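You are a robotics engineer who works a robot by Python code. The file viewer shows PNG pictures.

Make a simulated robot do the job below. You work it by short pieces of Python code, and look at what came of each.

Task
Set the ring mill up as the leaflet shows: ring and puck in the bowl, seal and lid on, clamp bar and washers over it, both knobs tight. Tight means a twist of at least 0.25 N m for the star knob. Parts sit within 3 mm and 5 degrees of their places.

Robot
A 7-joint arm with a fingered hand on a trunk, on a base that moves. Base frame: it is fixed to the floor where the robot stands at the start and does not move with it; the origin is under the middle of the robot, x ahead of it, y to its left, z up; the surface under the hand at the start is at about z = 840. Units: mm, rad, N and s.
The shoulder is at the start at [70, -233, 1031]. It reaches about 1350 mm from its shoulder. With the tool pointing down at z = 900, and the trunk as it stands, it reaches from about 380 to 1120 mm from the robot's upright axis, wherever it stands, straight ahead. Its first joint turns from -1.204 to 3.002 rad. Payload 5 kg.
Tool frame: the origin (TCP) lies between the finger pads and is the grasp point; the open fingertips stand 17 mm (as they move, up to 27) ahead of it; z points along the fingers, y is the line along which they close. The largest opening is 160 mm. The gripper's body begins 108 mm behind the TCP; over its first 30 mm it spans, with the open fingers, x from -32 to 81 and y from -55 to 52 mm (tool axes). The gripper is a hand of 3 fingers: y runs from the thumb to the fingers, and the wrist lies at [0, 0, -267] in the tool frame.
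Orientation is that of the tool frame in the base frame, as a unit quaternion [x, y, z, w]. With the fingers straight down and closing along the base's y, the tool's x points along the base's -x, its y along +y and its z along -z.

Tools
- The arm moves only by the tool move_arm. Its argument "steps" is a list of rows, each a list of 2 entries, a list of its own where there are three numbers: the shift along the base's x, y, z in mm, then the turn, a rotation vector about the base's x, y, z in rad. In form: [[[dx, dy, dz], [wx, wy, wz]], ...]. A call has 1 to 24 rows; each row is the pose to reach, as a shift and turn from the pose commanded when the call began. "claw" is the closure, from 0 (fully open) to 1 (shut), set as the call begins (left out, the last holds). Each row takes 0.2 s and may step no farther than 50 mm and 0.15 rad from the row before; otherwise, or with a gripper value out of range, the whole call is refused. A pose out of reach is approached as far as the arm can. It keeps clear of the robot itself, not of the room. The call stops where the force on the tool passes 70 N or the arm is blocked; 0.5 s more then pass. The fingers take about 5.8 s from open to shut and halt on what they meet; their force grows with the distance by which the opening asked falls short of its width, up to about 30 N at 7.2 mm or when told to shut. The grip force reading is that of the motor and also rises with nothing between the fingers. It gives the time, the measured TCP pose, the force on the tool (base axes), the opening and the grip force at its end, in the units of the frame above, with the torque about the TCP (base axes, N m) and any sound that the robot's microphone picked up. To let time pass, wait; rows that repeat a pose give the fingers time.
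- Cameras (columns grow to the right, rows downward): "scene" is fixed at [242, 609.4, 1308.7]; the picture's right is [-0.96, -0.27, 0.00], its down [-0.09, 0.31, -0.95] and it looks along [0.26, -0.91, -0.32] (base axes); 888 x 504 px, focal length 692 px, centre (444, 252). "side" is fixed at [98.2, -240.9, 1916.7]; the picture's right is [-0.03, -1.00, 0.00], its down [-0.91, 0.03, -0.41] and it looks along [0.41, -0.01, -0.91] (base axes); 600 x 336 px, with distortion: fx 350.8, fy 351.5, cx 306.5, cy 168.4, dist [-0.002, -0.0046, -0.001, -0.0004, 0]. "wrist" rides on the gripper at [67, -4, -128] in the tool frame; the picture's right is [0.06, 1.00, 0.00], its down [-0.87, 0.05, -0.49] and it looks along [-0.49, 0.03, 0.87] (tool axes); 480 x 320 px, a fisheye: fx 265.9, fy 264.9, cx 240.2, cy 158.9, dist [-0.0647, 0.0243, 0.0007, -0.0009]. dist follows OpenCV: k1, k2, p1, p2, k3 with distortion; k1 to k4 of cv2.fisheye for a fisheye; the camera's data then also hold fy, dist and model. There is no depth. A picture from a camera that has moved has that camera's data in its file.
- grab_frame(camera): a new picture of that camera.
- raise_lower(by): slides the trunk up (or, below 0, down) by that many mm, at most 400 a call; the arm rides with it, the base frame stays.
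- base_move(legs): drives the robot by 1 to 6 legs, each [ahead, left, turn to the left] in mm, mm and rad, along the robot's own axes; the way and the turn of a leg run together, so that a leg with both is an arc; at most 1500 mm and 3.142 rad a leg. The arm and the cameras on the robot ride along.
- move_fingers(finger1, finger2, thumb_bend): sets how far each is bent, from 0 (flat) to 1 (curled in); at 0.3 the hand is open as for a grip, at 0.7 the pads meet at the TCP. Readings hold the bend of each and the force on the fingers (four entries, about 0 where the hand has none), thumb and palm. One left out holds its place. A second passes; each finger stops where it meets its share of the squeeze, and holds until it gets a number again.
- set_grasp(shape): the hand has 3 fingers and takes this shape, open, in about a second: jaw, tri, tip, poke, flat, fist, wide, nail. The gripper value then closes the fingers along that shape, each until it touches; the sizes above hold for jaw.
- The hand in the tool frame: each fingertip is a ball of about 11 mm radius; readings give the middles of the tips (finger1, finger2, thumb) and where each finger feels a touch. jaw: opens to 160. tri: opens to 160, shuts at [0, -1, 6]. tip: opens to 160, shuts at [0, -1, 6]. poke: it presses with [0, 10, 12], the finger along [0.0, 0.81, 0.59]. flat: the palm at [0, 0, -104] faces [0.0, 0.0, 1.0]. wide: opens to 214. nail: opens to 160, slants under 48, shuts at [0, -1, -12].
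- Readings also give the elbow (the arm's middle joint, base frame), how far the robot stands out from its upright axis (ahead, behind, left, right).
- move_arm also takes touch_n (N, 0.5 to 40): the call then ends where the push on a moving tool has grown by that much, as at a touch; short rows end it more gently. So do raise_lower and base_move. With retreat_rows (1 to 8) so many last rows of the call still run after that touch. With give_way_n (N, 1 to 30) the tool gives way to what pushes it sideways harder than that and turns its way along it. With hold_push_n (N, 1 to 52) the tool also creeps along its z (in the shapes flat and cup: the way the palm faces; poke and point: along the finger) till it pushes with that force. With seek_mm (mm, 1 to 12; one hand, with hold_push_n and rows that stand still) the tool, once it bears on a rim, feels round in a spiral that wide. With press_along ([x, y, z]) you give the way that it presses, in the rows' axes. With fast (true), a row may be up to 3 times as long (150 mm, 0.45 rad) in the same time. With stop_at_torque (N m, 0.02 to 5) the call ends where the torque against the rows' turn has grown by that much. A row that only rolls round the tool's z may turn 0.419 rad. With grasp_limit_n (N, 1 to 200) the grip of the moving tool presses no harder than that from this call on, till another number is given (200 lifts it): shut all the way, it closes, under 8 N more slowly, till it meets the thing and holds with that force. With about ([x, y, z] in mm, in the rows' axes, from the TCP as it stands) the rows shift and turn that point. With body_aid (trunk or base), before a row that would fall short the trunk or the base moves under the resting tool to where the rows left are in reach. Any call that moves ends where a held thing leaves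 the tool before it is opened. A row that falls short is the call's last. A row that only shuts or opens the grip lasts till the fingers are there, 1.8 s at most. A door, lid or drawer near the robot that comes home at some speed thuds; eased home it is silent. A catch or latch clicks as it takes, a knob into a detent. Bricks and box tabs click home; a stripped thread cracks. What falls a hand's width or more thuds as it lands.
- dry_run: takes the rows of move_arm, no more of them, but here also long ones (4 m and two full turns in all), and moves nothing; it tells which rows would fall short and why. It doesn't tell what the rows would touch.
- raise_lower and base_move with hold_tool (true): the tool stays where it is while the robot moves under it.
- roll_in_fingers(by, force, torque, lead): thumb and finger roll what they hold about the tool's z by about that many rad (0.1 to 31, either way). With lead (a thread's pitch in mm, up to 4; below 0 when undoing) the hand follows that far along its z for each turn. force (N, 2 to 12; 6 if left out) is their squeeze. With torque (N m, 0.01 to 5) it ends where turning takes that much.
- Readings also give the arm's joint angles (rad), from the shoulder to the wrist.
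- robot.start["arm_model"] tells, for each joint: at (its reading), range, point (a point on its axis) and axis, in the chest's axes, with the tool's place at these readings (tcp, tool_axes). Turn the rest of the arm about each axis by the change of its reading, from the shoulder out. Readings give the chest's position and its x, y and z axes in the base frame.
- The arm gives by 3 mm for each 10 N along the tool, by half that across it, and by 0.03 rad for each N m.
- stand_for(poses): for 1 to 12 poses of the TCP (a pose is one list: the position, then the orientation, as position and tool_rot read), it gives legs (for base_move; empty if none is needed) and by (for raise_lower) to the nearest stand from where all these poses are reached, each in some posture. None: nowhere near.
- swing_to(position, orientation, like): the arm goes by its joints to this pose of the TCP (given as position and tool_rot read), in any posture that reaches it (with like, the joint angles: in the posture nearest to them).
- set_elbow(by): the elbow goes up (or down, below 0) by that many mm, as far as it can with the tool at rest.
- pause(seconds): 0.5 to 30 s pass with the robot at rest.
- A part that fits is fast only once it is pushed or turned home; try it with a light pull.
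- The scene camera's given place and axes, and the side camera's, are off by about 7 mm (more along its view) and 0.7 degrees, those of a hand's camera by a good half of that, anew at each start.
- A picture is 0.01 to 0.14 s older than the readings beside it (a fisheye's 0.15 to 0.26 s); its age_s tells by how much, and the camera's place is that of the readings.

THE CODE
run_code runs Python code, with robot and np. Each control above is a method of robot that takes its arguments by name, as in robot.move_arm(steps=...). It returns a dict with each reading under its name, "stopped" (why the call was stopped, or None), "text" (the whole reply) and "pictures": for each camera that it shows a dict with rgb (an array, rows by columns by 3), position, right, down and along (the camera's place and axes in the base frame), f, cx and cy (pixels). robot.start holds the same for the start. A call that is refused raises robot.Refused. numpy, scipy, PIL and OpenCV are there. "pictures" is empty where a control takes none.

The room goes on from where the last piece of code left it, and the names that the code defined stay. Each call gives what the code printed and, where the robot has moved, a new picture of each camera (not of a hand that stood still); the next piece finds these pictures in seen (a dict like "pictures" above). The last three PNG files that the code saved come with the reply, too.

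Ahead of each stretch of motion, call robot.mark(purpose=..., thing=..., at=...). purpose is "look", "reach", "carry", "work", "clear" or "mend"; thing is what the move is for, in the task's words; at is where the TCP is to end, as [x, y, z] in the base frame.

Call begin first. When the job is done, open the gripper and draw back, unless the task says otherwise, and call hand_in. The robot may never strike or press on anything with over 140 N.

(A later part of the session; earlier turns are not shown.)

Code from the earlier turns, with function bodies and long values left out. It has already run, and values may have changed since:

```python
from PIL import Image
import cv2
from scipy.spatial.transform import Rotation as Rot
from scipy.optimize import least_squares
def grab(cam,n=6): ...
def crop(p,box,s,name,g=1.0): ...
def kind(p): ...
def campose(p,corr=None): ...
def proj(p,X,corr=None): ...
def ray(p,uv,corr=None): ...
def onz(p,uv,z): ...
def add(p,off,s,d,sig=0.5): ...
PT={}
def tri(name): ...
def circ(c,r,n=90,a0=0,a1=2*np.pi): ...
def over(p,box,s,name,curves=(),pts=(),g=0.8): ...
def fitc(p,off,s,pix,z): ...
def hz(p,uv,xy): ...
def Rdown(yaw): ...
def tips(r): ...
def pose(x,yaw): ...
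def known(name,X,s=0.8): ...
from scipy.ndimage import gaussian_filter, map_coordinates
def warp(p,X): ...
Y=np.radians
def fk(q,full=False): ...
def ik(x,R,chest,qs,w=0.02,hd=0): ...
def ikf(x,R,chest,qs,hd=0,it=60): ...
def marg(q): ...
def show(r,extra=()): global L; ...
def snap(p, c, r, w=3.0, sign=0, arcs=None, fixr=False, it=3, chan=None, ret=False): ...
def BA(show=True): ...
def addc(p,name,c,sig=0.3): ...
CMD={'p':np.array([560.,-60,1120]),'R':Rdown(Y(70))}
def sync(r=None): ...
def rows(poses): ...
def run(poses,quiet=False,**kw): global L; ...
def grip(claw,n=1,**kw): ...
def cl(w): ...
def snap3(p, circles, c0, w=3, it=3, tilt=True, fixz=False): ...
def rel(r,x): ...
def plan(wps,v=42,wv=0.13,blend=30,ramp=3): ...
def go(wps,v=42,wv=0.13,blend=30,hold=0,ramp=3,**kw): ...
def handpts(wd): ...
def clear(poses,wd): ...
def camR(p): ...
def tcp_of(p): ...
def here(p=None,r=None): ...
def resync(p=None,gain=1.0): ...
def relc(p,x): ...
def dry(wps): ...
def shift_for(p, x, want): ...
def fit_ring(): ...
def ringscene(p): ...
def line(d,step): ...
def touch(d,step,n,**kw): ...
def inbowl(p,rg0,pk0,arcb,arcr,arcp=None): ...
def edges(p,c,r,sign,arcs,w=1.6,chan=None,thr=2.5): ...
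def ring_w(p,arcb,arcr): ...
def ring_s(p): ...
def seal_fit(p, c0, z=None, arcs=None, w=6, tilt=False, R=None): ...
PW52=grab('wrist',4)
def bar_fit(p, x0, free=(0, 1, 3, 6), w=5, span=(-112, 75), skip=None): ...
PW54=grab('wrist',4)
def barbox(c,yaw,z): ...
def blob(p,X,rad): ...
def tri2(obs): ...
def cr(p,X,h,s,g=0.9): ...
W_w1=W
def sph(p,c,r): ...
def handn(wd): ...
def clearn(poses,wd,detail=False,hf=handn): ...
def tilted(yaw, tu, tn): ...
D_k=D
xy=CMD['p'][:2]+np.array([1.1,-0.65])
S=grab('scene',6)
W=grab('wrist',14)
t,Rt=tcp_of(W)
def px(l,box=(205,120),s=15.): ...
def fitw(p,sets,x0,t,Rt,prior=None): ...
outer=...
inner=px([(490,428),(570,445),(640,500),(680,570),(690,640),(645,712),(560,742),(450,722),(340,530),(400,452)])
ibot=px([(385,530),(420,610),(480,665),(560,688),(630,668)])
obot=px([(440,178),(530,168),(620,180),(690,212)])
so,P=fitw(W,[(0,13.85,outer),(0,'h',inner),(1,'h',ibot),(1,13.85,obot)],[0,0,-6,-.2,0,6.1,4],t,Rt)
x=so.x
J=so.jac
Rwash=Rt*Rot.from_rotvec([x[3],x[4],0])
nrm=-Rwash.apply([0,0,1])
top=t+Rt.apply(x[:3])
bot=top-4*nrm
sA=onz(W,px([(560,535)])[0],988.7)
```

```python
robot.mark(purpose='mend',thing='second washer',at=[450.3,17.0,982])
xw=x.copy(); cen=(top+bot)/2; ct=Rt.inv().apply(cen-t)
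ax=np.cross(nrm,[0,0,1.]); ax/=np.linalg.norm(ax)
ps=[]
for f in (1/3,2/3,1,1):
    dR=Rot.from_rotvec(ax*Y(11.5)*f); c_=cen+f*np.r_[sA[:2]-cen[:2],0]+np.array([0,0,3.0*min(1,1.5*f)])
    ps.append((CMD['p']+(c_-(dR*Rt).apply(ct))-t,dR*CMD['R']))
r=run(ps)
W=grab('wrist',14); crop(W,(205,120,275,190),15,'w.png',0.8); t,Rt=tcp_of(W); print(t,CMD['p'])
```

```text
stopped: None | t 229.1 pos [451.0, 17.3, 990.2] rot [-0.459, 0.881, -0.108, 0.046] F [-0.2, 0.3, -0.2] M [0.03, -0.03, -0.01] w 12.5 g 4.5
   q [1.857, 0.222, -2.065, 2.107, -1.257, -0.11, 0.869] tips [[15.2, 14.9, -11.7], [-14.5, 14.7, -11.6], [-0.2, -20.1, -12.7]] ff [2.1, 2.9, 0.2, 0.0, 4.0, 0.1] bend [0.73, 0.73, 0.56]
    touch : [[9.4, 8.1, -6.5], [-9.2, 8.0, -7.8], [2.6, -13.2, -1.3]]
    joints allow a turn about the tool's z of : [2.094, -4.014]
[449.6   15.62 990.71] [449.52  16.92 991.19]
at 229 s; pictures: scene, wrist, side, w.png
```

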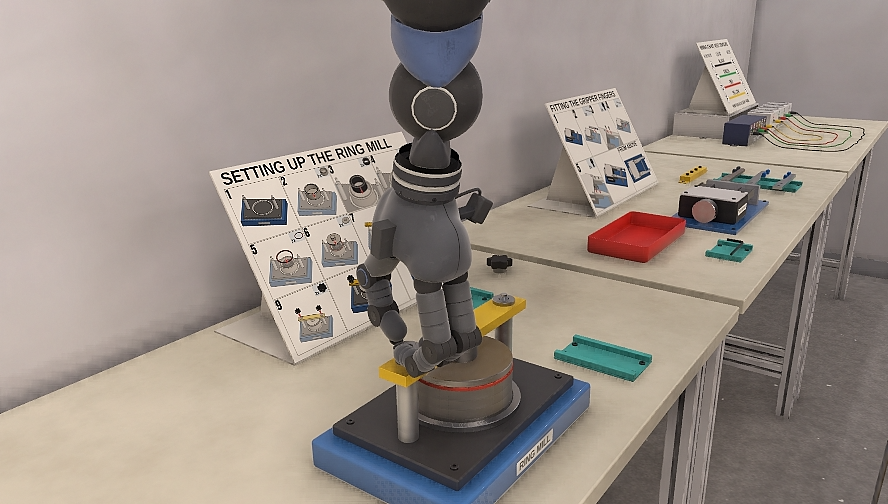

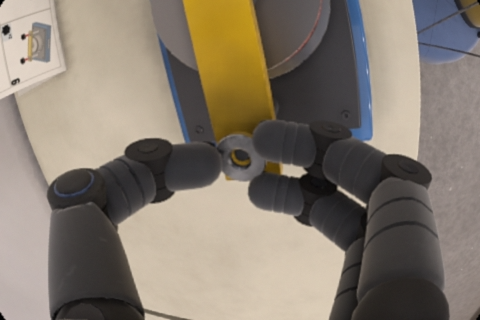

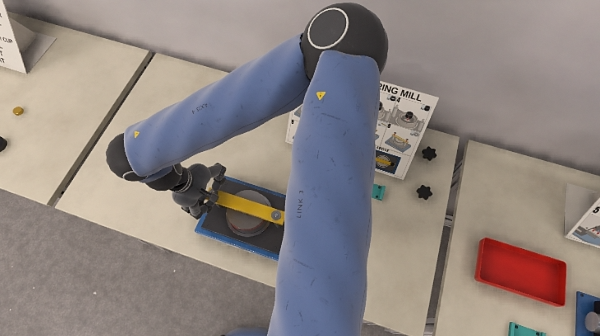

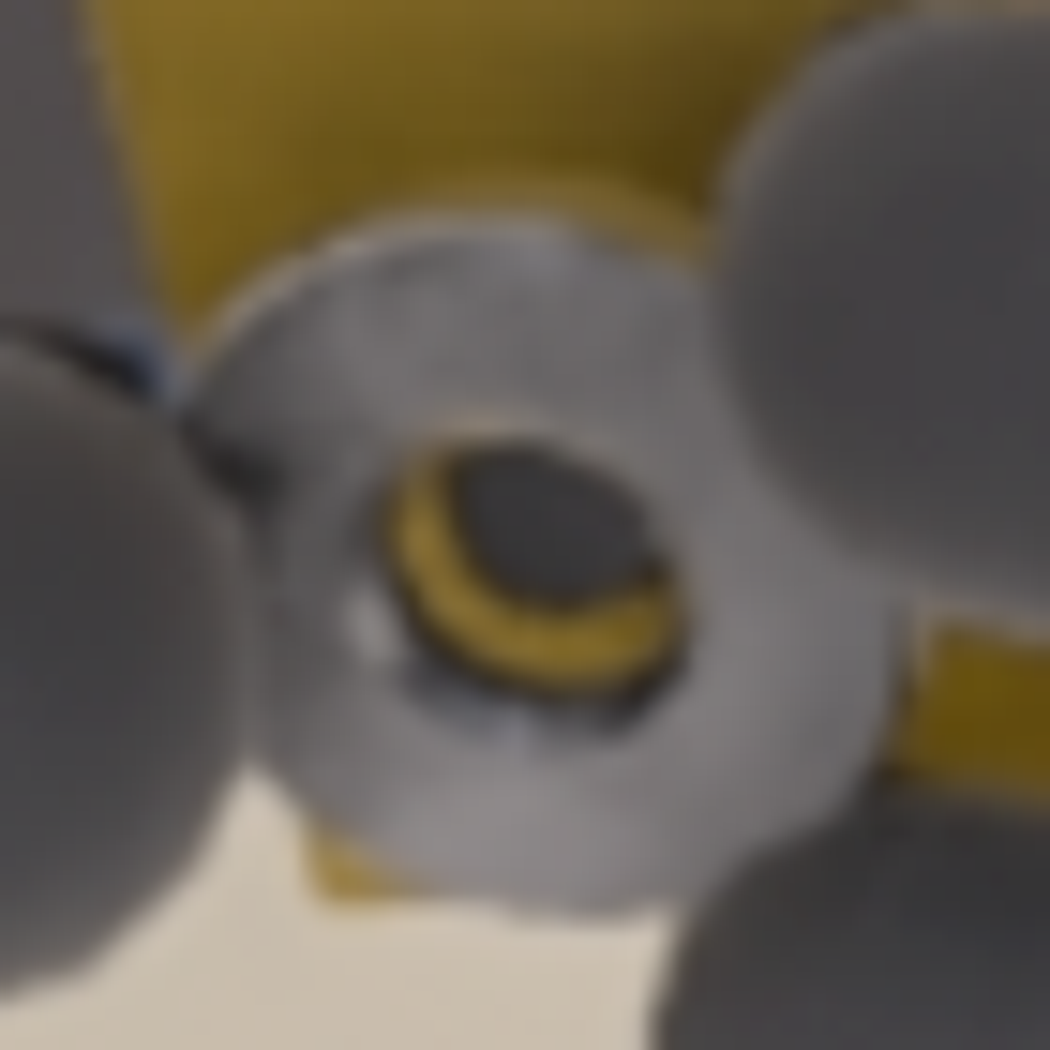

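```python
x=xw
Rwash=Rt*Rot.from_rotvec([x[3],x[4],0]); nrm=-Rwash.apply([0,0,1]); top=t+Rt.apply(x[:3]); bot=top-4*nrm
for z in (987.7,988.7,989.7):
    sA=onz(W,px([(560,518)])[0],z); print(z,sA,sA[:2]-bot[:2])
sA=onz(W,px([(560,518)])[0],988.7)
print('normal',nrm,'top',top,'bot',bot)
over(W,(205,120,275,190),15,'w.png',[P(x,0,13.85)[::12]*0+t+Rt.apply(x[:3]+Rot.from_rotvec([x[3],x[4],0]).apply(circ(np.zeros(3),13.85,121))),t+Rt.apply(x[:3]+Rot.from_rotvec([x[3],x[4],0]).apply(circ(np.zeros(3),6.3,60))),t+Rt.apply(x[:3]+Rot.from_rotvec([x[3],x[4],0]).apply(circ(np.array([0,0,4.4]),6.3,60))),circ(sA,3.8,40)])
```

```text
987.7 [449.71  18.06 987.7 ] [0.15 0.31]
988.7 [449.25  17.74 988.7 ] [-0.31 -0.  ]
989.7 [448.79  17.42 989.7 ] [-0.77 -0.32]
normal [ 0.03 -0.02  1.  ] top [449.66  17.65 993.97] bot [449.56  17.74 989.97]
at 229 s; pictures: w.png
```

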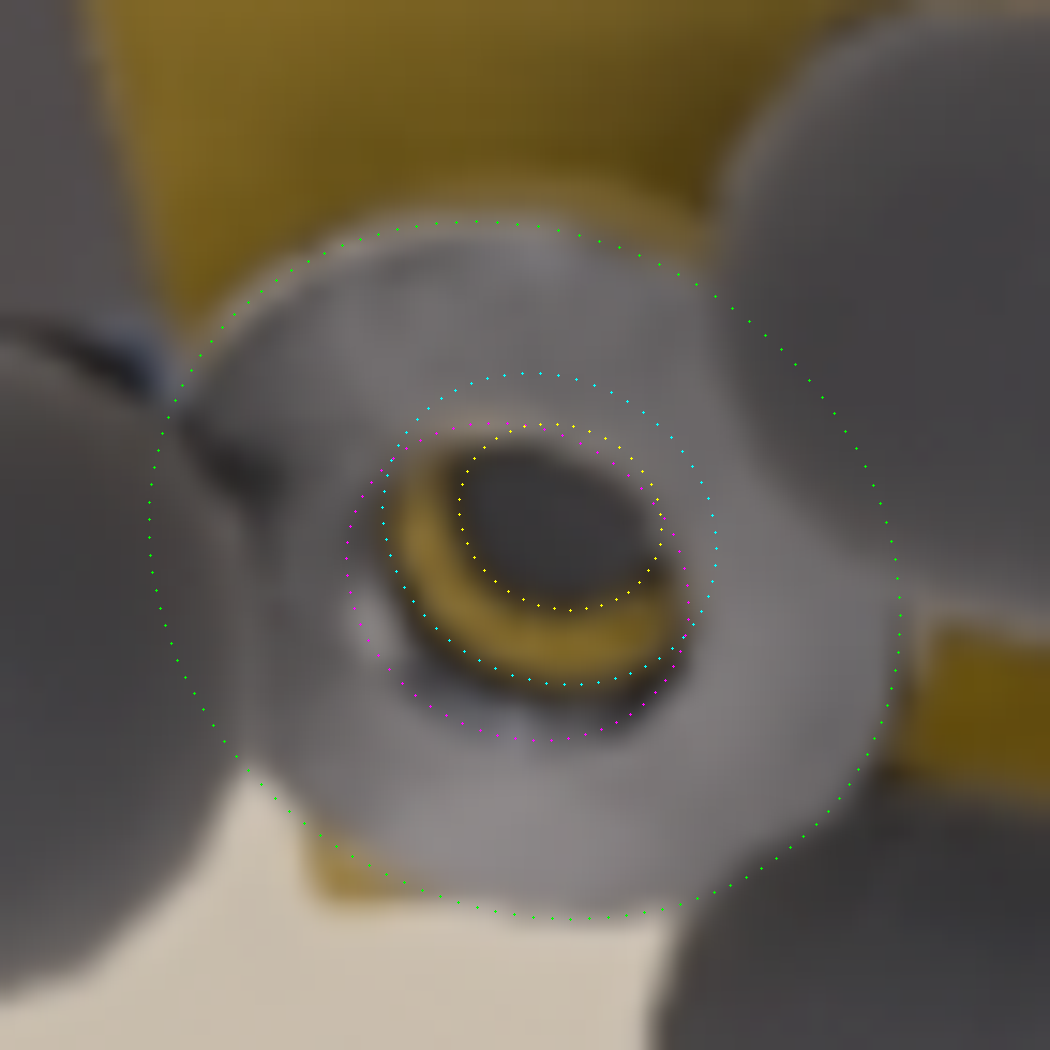

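```python
robot.mark(purpose='carry',thing='second washer',at=[449.5,17.0,981])
r=touch([-0.15,0.1,-12],1.7,2.0)
W=grab('wrist',6); crop(W,(180,100,300,210),8,'w.png',0.8); print(tcp_of(W)[0])
S=grab('scene',6); crop(S,(365,310,455,390),10,'s.png',0.8)
```

```text
stopped: stopped in row 8: the force on the tool changed by as much as was asked; the commanded pose now lies on the row's line, as far along as the tool got | t 231.4 pos [450.1, 17.0, 980.1] rot [-0.459, 0.881, -0.107, 0.046] F [0.8, 0.1, 0.7] M [0.05, 0.02, -0.03] w 11.7 g 5.2
   q [1.841, 0.218, -2.072, 2.1, -1.253, -0.124, 0.866] tips [[15.2, 14.9, -11.7], [-14.5, 14.7, -11.6], [-0.2, -20.1, -12.7]] ff [2.9, 4.3, 0.1, 0.0, 4.9, 0.0] bend [0.73, 0.73, 0.56]
    touch : [[10.3, 8.5, -5.2], [-12.3, 11.4, -6.2], [1.6, -13.2, -1.2]]
    joints allow a turn about the tool's z of : [2.094, -4.014]
    stopped in row 8 : the force on the tool changed by as much as was asked; the commanded pose now lies on the row's line, as far along as the tool got
[450.79  16.47 980.69]
at 231 s; pictures: scene, wrist, side, w.png, s.png
```

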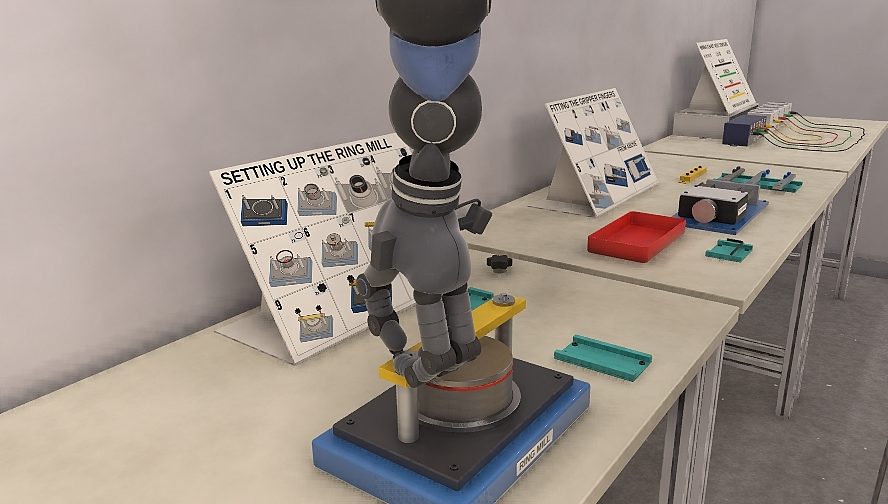

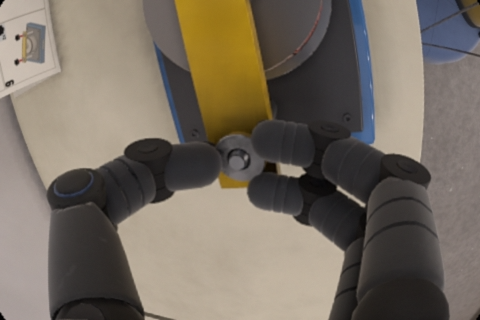

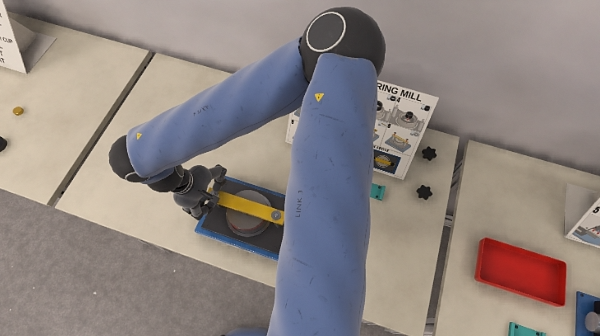

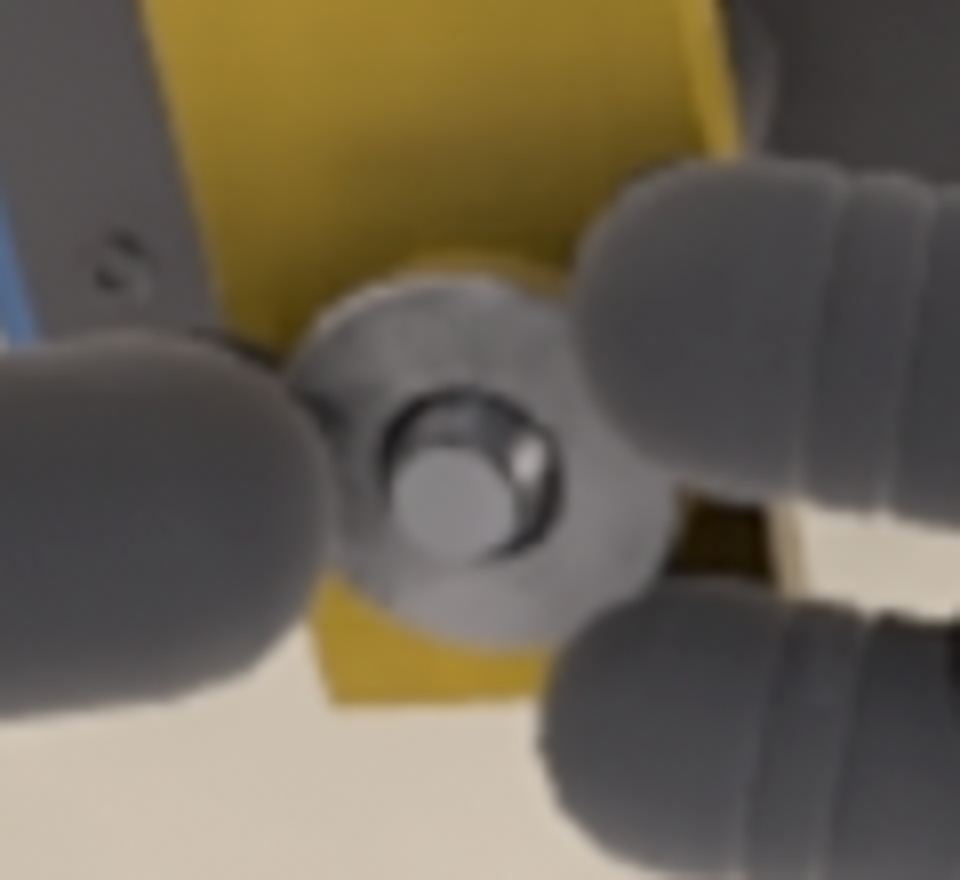

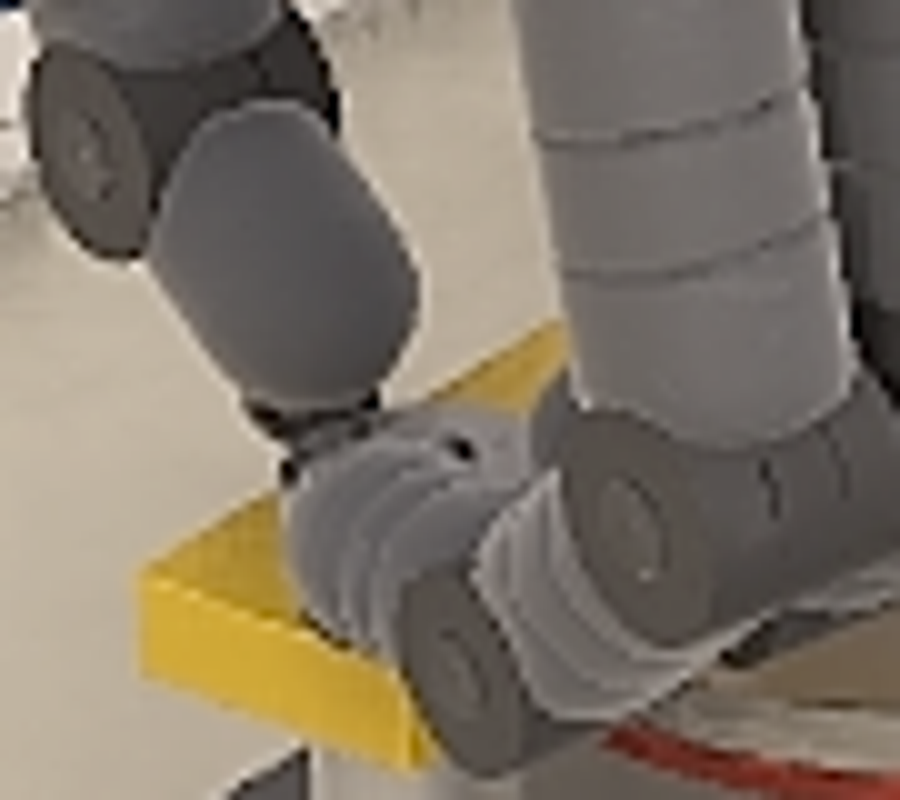

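```python
def ortho(p,c,z,h=40,s=8,g=0.6):
    a=(np.arange(2*h*s)+.5)/s-h; X,Yy=np.meshgrid(a,-a)
    uv=proj(p,np.c_[c[0]+X.ravel(),c[1]+Yy.ravel(),np.full(X.size,z)])
    im=np.stack([map_coordinates(p['rgb'][...,k].astype(float),[uv[:,1]-.5,uv[:,0]-.5],order=3,cval=0) for k in range(3)],-1).reshape(2*h*s,2*h*s,3)
    im=(255*np.clip(im/255,0,1)**g).astype(np.uint8).copy(); cv2.drawMarker(im,(h*s,h*s),(255,0,0),cv2.MARKER_CROSS,16,1)
    for r_ in (18,25): cv2.circle(im,(h*s,h*s),r_*s,(0,255,0),1)
    return im
D=grab('side',16); S=grab('scene',10)
k1=PT['k1'];k2=PT['k2']
Image.fromarray(np.hstack([ortho(W_w1,k1,867,s=6),ortho(D_k,k1,865,s=6),ortho(D_k,k2,865,s=6)])).save('o.png')
good=[]
for n_,p in list(globals().items()):
    if isinstance(p,dict) and 'rgb' in p and p['rgb'].shape[1]==480:
        for kn,k in(('k1',k1),('k2',k2)):
            v=k-np.array(p['position']); u=proj(p,k)
            if v@np.array(p['along'])>0 and 15<u[0]<465 and 15<u[1]<305: good.append((n_,kn,round(np.linalg.norm(v)),u.round().tolist()))
print(sorted(good,key=lambda a:a[2]))
```

```text
[('PW54', 'k1', 161, [32.0, 18.0]), ('PW52', 'k1', 188, [69.0, 20.0]), ('ws', 'k1', 448, [216.0, 25.0]), ('ws', 'k2', 472, [192.0, 102.0])]
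at 231 s; pictures: o.png
```

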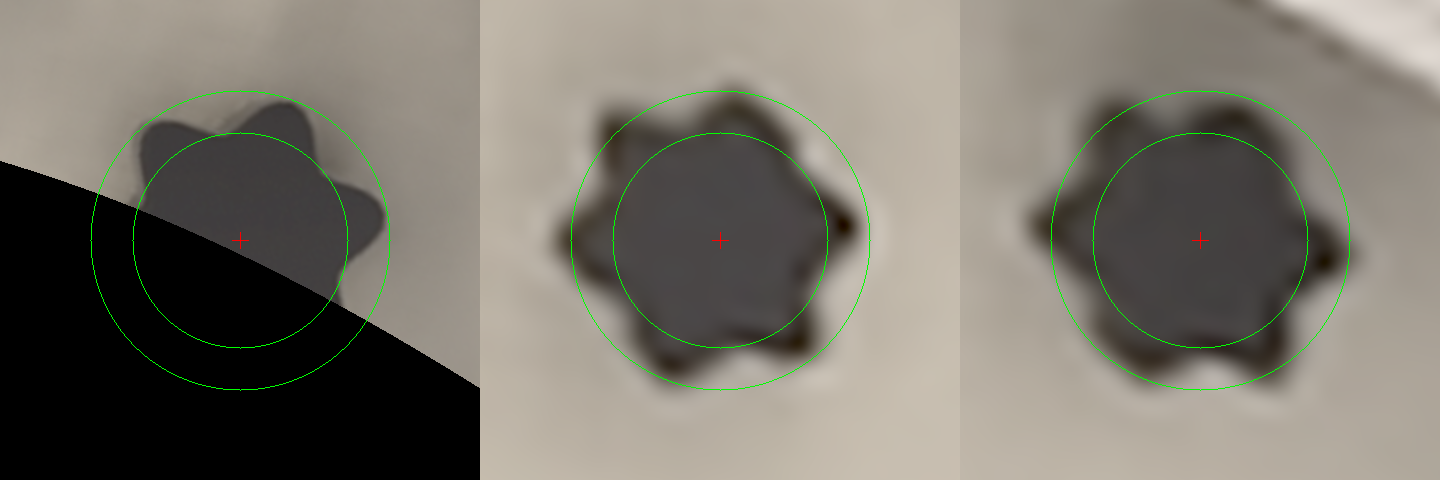

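```python
p0=CMD['p'].copy(); Rk1=Rdown(Y(129))
up=[(p0+[0,0,22],None,2.2),(np.array([446,5,1040.]),Rdown(Y(58)),1.2)]
wps=[(np.array([425,-260,1035.]),Rdown(Y(90))),(np.array([455,-590,965.]),Rk1),(np.array([483,-624,898.]),Rk1,1.3)]
if dry(up+wps+[(np.array([483,-624,864.]),Rk1)]):
    sv=dict(CMD); CMD['p'],CMD['R']=up[-1][:2]; pp=plan(wps); CMD.update(sv)
    cs=[clear([q_],max(66,160-5.5*i)) for i,q_ in enumerate(pp)]; print(len(pp),min(c['leaf'] for c in cs),min(c['post'] for c in cs))
    if min(c['leaf'] for c in cs)>12:
        robot.mark(purpose='clear',thing='second washer',at=[446,5,1040])
        grip(cl(36),1)
        go(up,blend=12,ramp=2)
        robot.mark(purpose='reach',thing='star knob',at=[483,-624,866])
        show(robot.set_grasp(shape='jaw'))
        r=go(wps,hold=1,claw=cl(66),grasp_limit_n=200)
        W=grab('wrist',8); S=grab('scene',8); crop(S,(365,280,545,400),6,'s.png',0.8)
```

```text
dry: every row is in reach
20 31 35
stopped: None | t 233.1 pos [450.3, 17.1, 980.4] rot [-0.458, 0.881, -0.108, 0.045] F [-0.2, 1.0, 0.2] M [-0.02, -0.01, 0.03] w 37.3 g 0.1
   q [1.841, 0.218, -2.072, 2.098, -1.253, -0.124, 0.866] tips [[14.7, 28.2, -11.6], [-15.0, 30.3, -10.4], [0.3, -30.0, -13.0]] ff [0.1, 0.5, 0.1, 0.0, 0.0, 0.0] bend [0.66, 0.64, 0.52]
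    mean force : [0.49, -0.02, 1.05]
    touch : [None, [-17.8, 24.6, -0.3], None]
    joints allow a turn about the tool's z of : [2.094, -4.014]
stopped: None | t 234.8 pos [447.3, 3.4, 1041.1] rot [-0.486, 0.874, 0.0, 0.0] F [0.0, -0.3, 0.9] M [0.0, 0.02, 0.01] w 35.9 g 0.2
   q [1.888, 0.394, -1.986, 2.096, -1.18, 0.108, 0.644] tips [[14.7, 28.2, -11.6], [-14.7, 27.9, -11.6], [0.3, -30.0, -13.0]] ff [0.0, 0.0, 0.1, 0.0, 0.0, 0.0] bend [0.66, 0.66, 0.52]
    joints allow a turn about the tool's z of : [2.269, -3.665]
stopped: None | t 235.7 pos [447.3, 3.2, 1040.9] rot [-0.486, 0.874, 0.0, 0.0] F [-0.1, -0.2, -0.2] M [-0.01, 0.02, 0.02] w 157.1 g 0.0
   q [1.888, 0.394, -1.986, 2.096, -1.18, 0.108, 0.644] tips [[15.1, 86.4, 7.3], [-14.5, 86.2, 6.9], [0.2, -90.5, 6.5]] ff [0.0, 0.0, 0.0, 0.0, 0.1, 0.0] bend [0.32, 0.32, 0.32]
stopped: None | t 240.3 pos [485.7, -624.4, 898.9] rot [0.902, -0.433, 0.001, -0.001] F [0.0, -0.3, -0.4] M [0.02, 0.04, 0.01] w 65.3 g 0.1
   q [1.798, 1.253, -2.196, 1.672, -1.154, 0.023, -1.847] tips [[14.0, 42.7, 5.8], [-15.1, 42.9, 6.5], [-0.5, -44.2, 5.2]] ff [0.1, 0.1, 0.1, 0.0, 0.0, 0.0] bend [0.54, 0.54, 0.54]
    joints allow a turn about the tool's z of : [4.887, -1.222]
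at 240 s; pictures: scene, wrist, side, s.png
```

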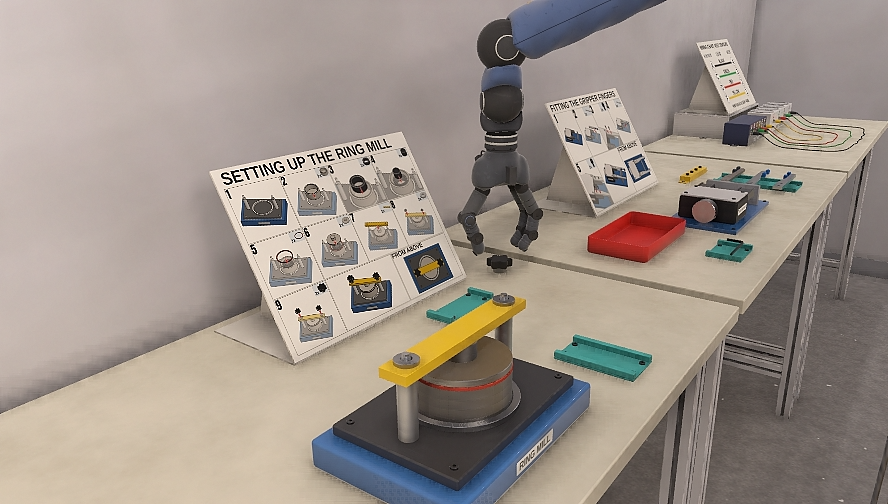

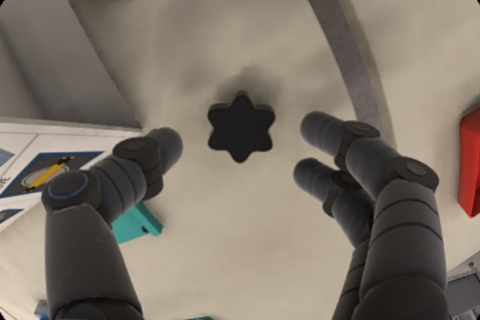

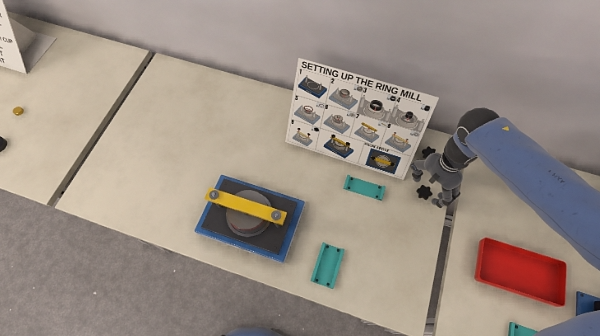

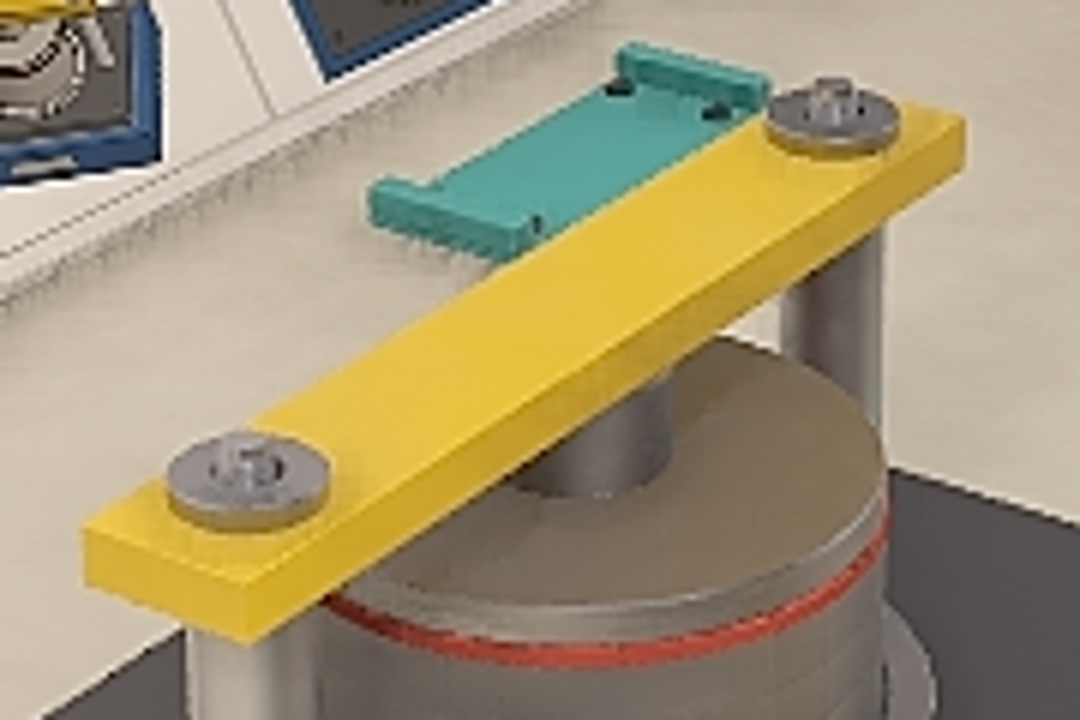

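```python
S_wash=S; W_k1=W; D_wash=grab('side',10)
t,Rt=tcp_of(W); print(t,CMD['p'])
Image.fromarray(ortho(W,k1,867,s=12,g=0.5)).save('o.png')
crop(W,(195,80,290,175),10,'w.png',0.5)
over(S,(475,240,525,285),20,'s.png',[circ(np.r_[k1[:2],867],24.5,80),circ(np.r_[k1[:2],854],24.5,80),circ(np.r_[k1[:2],839.5],12.5,60)],g=0.6)
```

```text
[ 483.91 -624.15  897.45] [ 483. -624.  898.]
at 240 s; pictures: o.png, w.png, s.png
```

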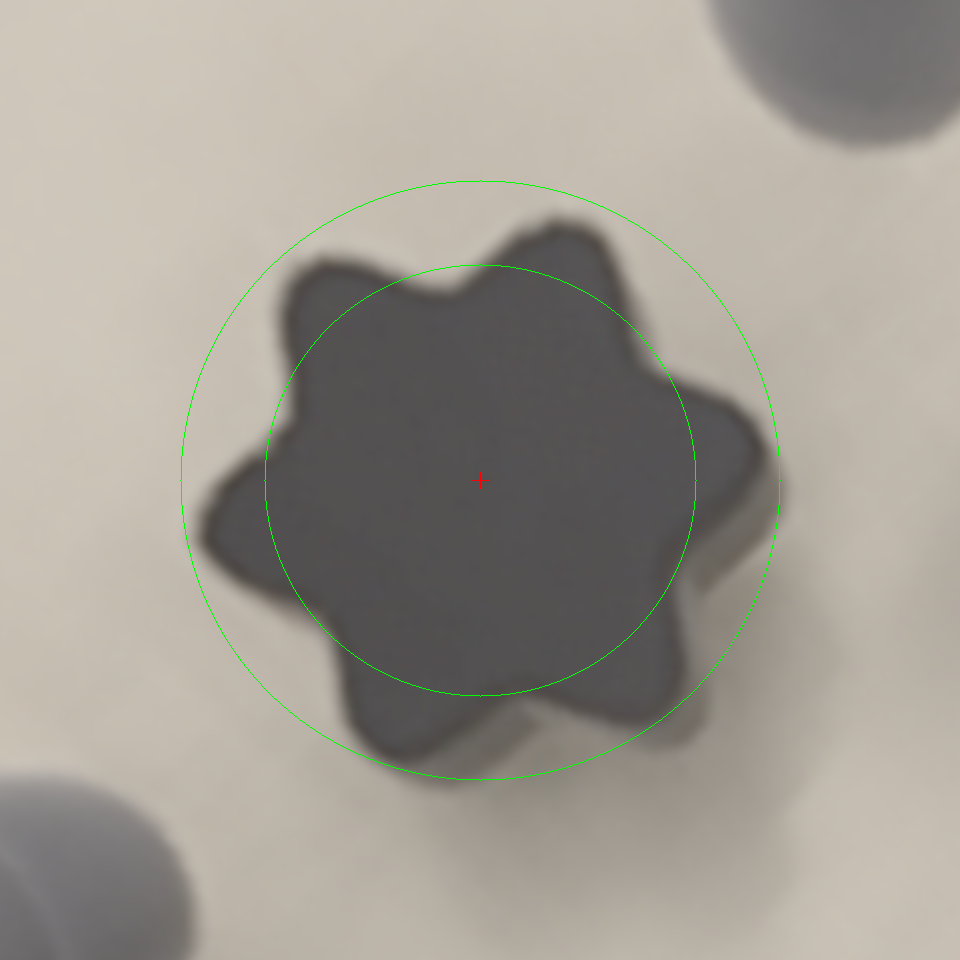

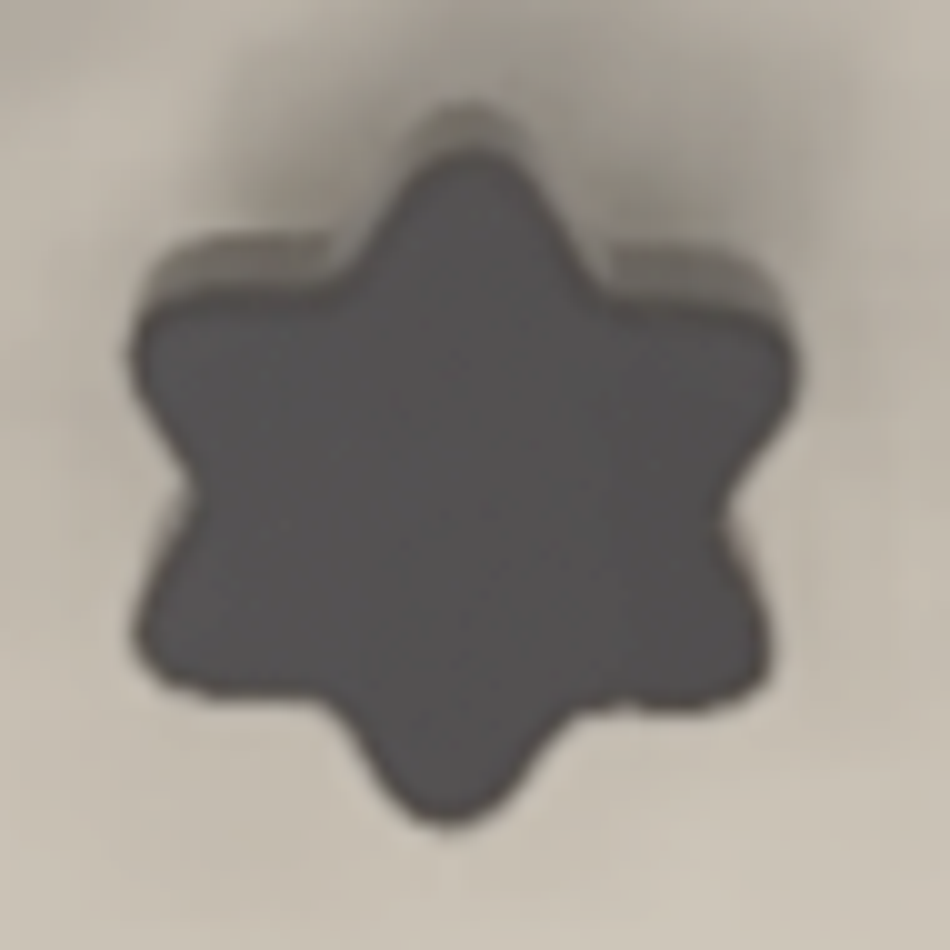

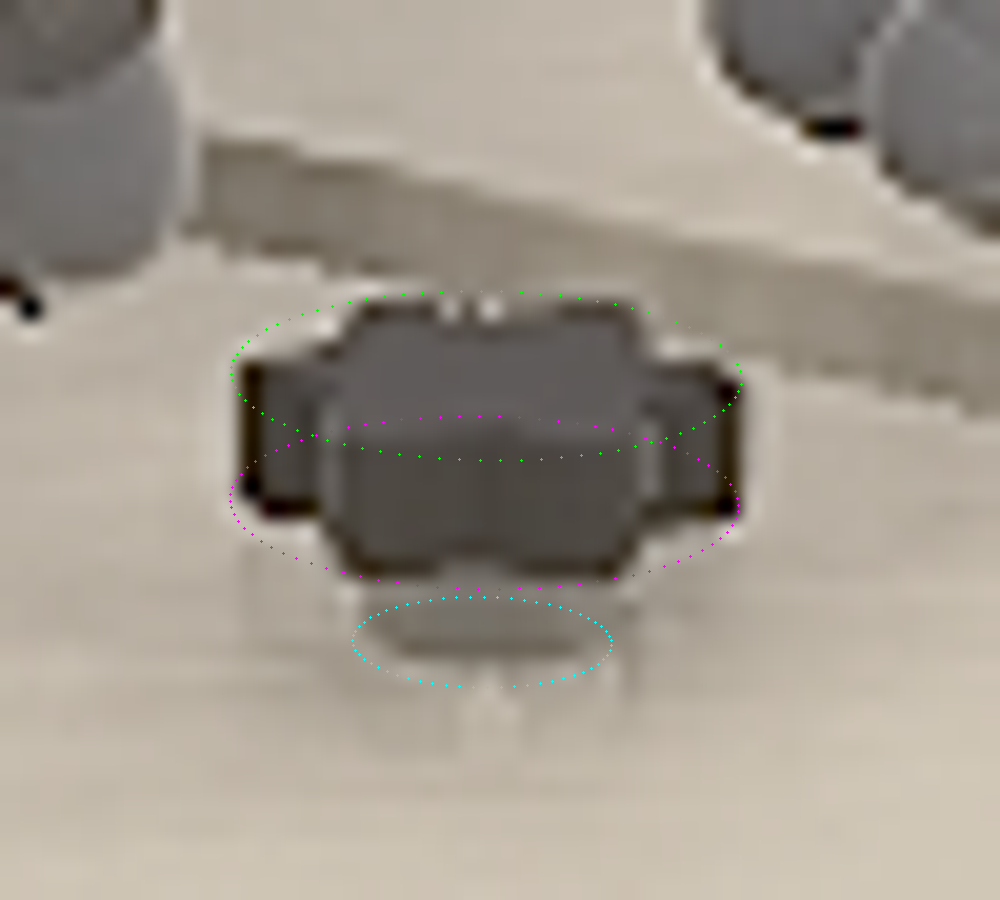

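```python
SC=np.array([20.0,3.4,0.4,0.1])
def starr(a,C=None):
    C=SC if C is None else C; return sum(C[k]*np.cos(6*k*a) for k in range(len(C)))
def starpts(x,a,C=None,dz=0,grow=0):
    r=starr(a,C)+grow
    return x[:3]+(Rot.from_rotvec([x[4],x[5],0])*Rot.from_euler('z',x[3])).apply(np.c_[r*np.cos(a),r*np.sin(a),0*a+dz])
def fitstar(p,c,ang,free=(0,1,3),shape=False,w=4,it=4,mask=None,thr=4):
    g=np.log(p['rgb'].astype(float).mean(2)+25)*60; x=np.r_[c,Y(ang),0,0]; C=SC.copy(); a=np.radians(np.arange(0,360,1.5)); free=list(free)
    for k in range(it):
        uv=proj(p,starpts(x,a,C)); tt=proj(p,starpts(x,a+.002,C))-uv; tt/=np.linalg.norm(tt,axis=1)[:,None]
        n=np.c_[tt[:,1],-tt[:,0]]; n*=np.sign(np.sum(n*(proj(p,starpts(x,a,C,grow=.1))-uv),1))[:,None]
        ww=w if k<it-2 else 1.5; s=np.arange(-ww,ww+.01,.1); Q=uv[:,None]+s[None,:,None]*n[:,None]-.5
        f=lambda Q: map_coordinates(g,[Q[...,1],Q[...,0]],order=3,mode='nearest')
        d=f(Q+.5*n[:,None])-f(Q-.5*n[:,None]); j=d.argmax(1); ok=(j>0)&(j<len(s)-1)&(d.max(1)>thr)
        if mask is not None: ok&=mask(uv)
        E=(uv+s[j][:,None]*n)[ok]
        def un(v):
            y=x.copy(); y[free]=v[:len(free)]; return y,(v[len(free):] if shape else C)
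        so=least_squares(lambda v:np.sum((proj(p,starpts(un(v)[0],a[ok],un(v)[1]))-E)*n[ok],1),np.r_[x[free],C if shape else []],loss='cauchy',f_scale=.4)
        x,C=un(so.x)
    return x,C,round(float(np.median(np.abs(so.fun))),2),int(ok.sum())
AA=np.radians(np.arange(0,360,2.))
x,SC,res,n=fitstar(W,[483.4,-625,866.5],9,shape=True); print(x[:3],np.degrees(x[3:]),SC,res,n,relc(W,x[:3]))
x2,_,res,n=fitstar(W,x[:3],np.degrees(x[3]),free=range(6)); print(x2[:3],np.degrees(x2[3:]),res,n)
for p_ in (W_w1,PW54,PW52):
    x3,_,res,n=fitstar(p_,x[:3],np.degrees(x[3]),mask=lambda uv:(uv[:,1]>3)&(uv[:,0]>3)); print(x3[:3],np.degrees(x3[3]),res,n,p_['position'])
xk=x
over(W,(195,80,290,175),10,'w.png',[starpts(x,AA),starpts(x,AA,dz=-14)],g=0.5)
```

```text
[ 483.25 -625.02  866.5 ] [9.46 0.   0.  ] [20.64  3.24  0.08 -0.  ] 0.11 240 [ 0.21  1.22 30.95]
[ 483.16 -624.93  866.14] [9.42 0.63 0.43] 0.1 240
[ 483.47 -623.81  866.5 ] 9.607524119049613 0.19 128 [ 452.3 -599.6  994.9]
[ 483.03 -622.95  866.5 ] 9.572458160165073 0.1 106 [ 385.3 -569.7  982.5]
[ 482.32 -623.35  866.5 ] 9.74127832581979 0.1 121 [ 384.8 -573.4 1018.7]
at 240 s; pictures: w.png
```

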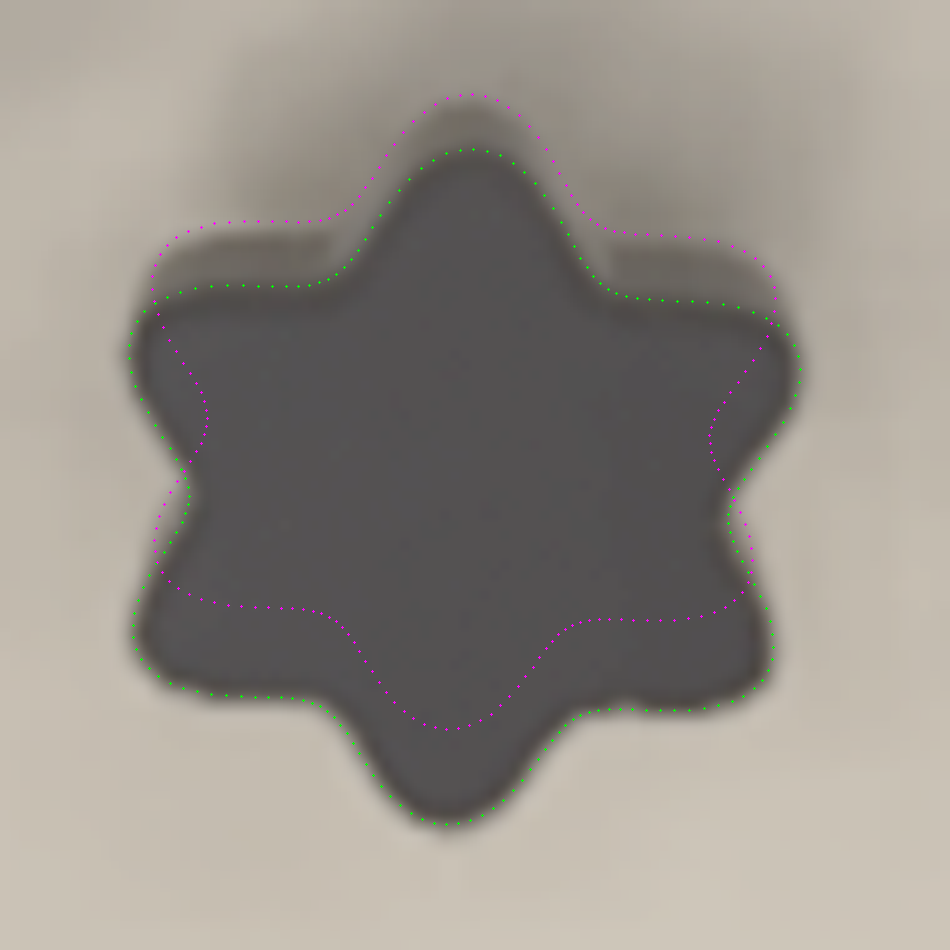

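```python
d=shift_for(W,xk[:3],[0,-0.3,31]); Rk1=Rdown(Y(129.6))
go([(np.r_[CMD['p'][:2]+d[:2],866.5],Rk1)],v=12,ramp=1,claw=cl(54),quiet=True,hold=1)
W=grab('wrist',3); t,Rt=tcp_of(W)
x,_,res,n=fitstar(W,xk[:3],9.5); print(x[:3],np.degrees(x[3]),res,n,relc(W,x[:3]),t)
d=shift_for(W,x[:3],[0,-0.3,0]); d[2]=0; print(d)
if res<0.3 and np.linalg.norm(d)<3:
    CMD_new=CMD['p']+d*0.8
    r=run([(CMD_new,Rk1)]*3,claw=1.0)
    W=grab('wrist',6); t,Rt=tcp_of(W)
    x,_,res,n=fitstar(W,x[:3],9.5); print(x[:3],np.degrees(x[3]),res,n,relc(W,x[:3]),t)
over(W,(160,90,330,220),7,'w.png',[starpts(x,AA)],g=0.5)
```

```text
[ 482.09 -625.34  866.5 ] 8.970520301179185 0.58 220 [-1.46  0.61  2.21] [ 483.49 -626.08  868.71]
[-1.63  0.55  0.  ]
at 242 s; pictures: scene, wrist, side, w.png
```

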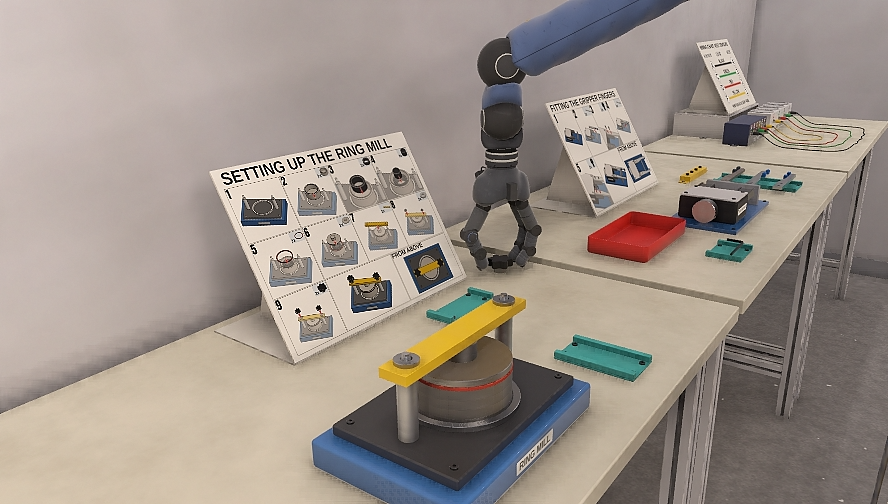

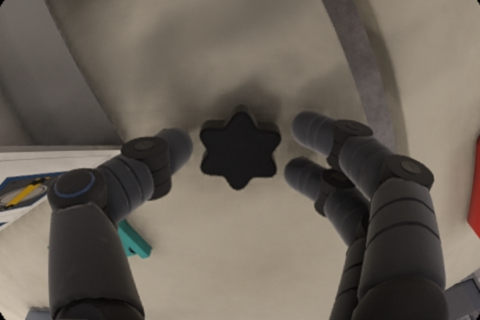

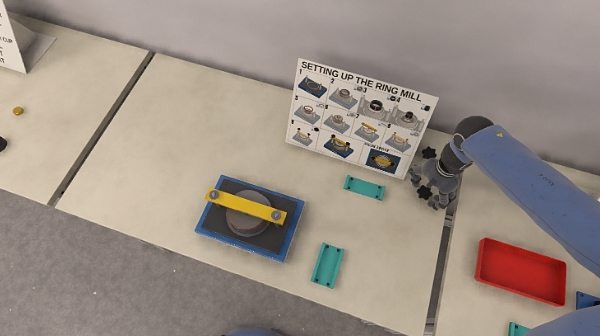

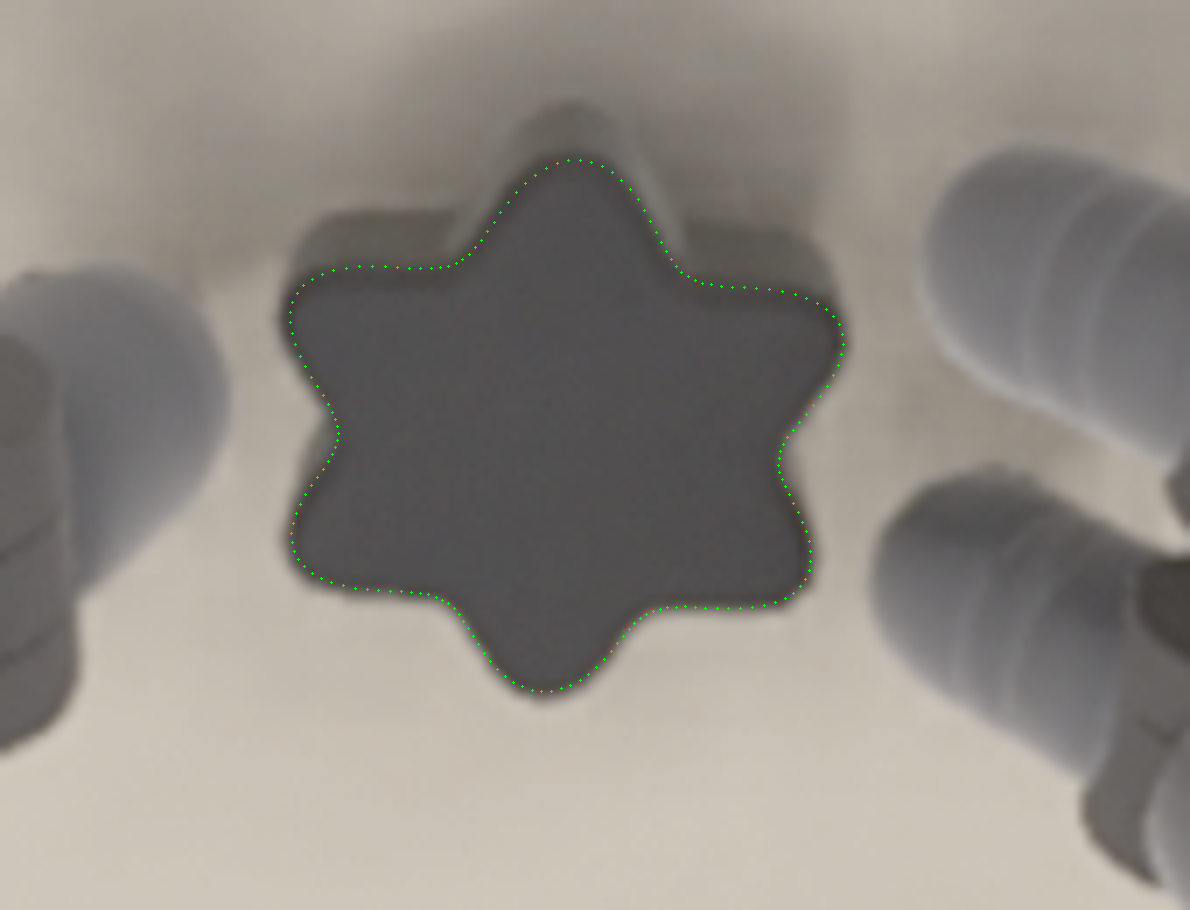

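```python
W=grab('wrist',6); t,Rt=tcp_of(W)
x,_,res,n=fitstar(W,xk[:3],9.5,free=(0,1,2,3)); print(x[:3],np.degrees(x[3]),res,n,relc(W,x[:3]),t,L['position'])
d=shift_for(W,x[:3],[0,-0.3,0]); print(d)
if res<0.3 and np.linalg.norm(d)<3:
    CMD_new=CMD['p']+d*np.array([0.8,0.8,0.4])
    r=run([(CMD_new,Rk1)]*3,claw=1.0)
    W=grab('wrist',6); t,Rt=tcp_of(W)
    x,_,res,n=fitstar(W,x[:3],9.5,free=(0,1,2,3)); print(x[:3],np.degrees(x[3]),res,n,relc(W,x[:3]),t)
over(W,(160,90,330,220),7,'w.png',[starpts(x,AA)],g=0.5)
```

```text
[ 483.35 -626.46  869.45] 9.729600056046365 0.19 237 [ 0.2   0.34 -0.74] [ 483.49 -626.08  868.71] [482.0, -627.1, 867.9]
[-0.37 -0.57  0.74]
stopped: None | t 243.8 pos [481.7, -627.5, 867.8] rot [0.905, -0.425, 0.0, -0.001] F [-0.5, -0.5, 0.4] M [0.02, 0.01, -0.01] w 38.6 g 30.0
   q [1.7, 1.25, -2.136, 1.642, -1.124, 0.005, -1.883] tips [[14.6, 28.8, 6.5], [-14.8, 30.3, 6.1], [0.6, -28.6, 3.9]] ff [11.0, 14.7, 0.1, 0.0, 26.4, 0.0] bend [0.61, 0.61, 0.6]
    mean force : [0.54, 0.17, 0.36]
    touch : [[10.9, 22.5, 6.6], [-14.6, 21.8, 5.8], [-0.8, -21.2, 4.1]]
    joints allow a turn about the tool's z of : [4.887, -1.047]
[ 481.87 -627.32  869.13] 8.588372073754138 0.21 230 [-0.17  1.67 -0.52] [ 483.26 -626.38  868.62]
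at 244 s; pictures: scene, wrist, side, w.png
```

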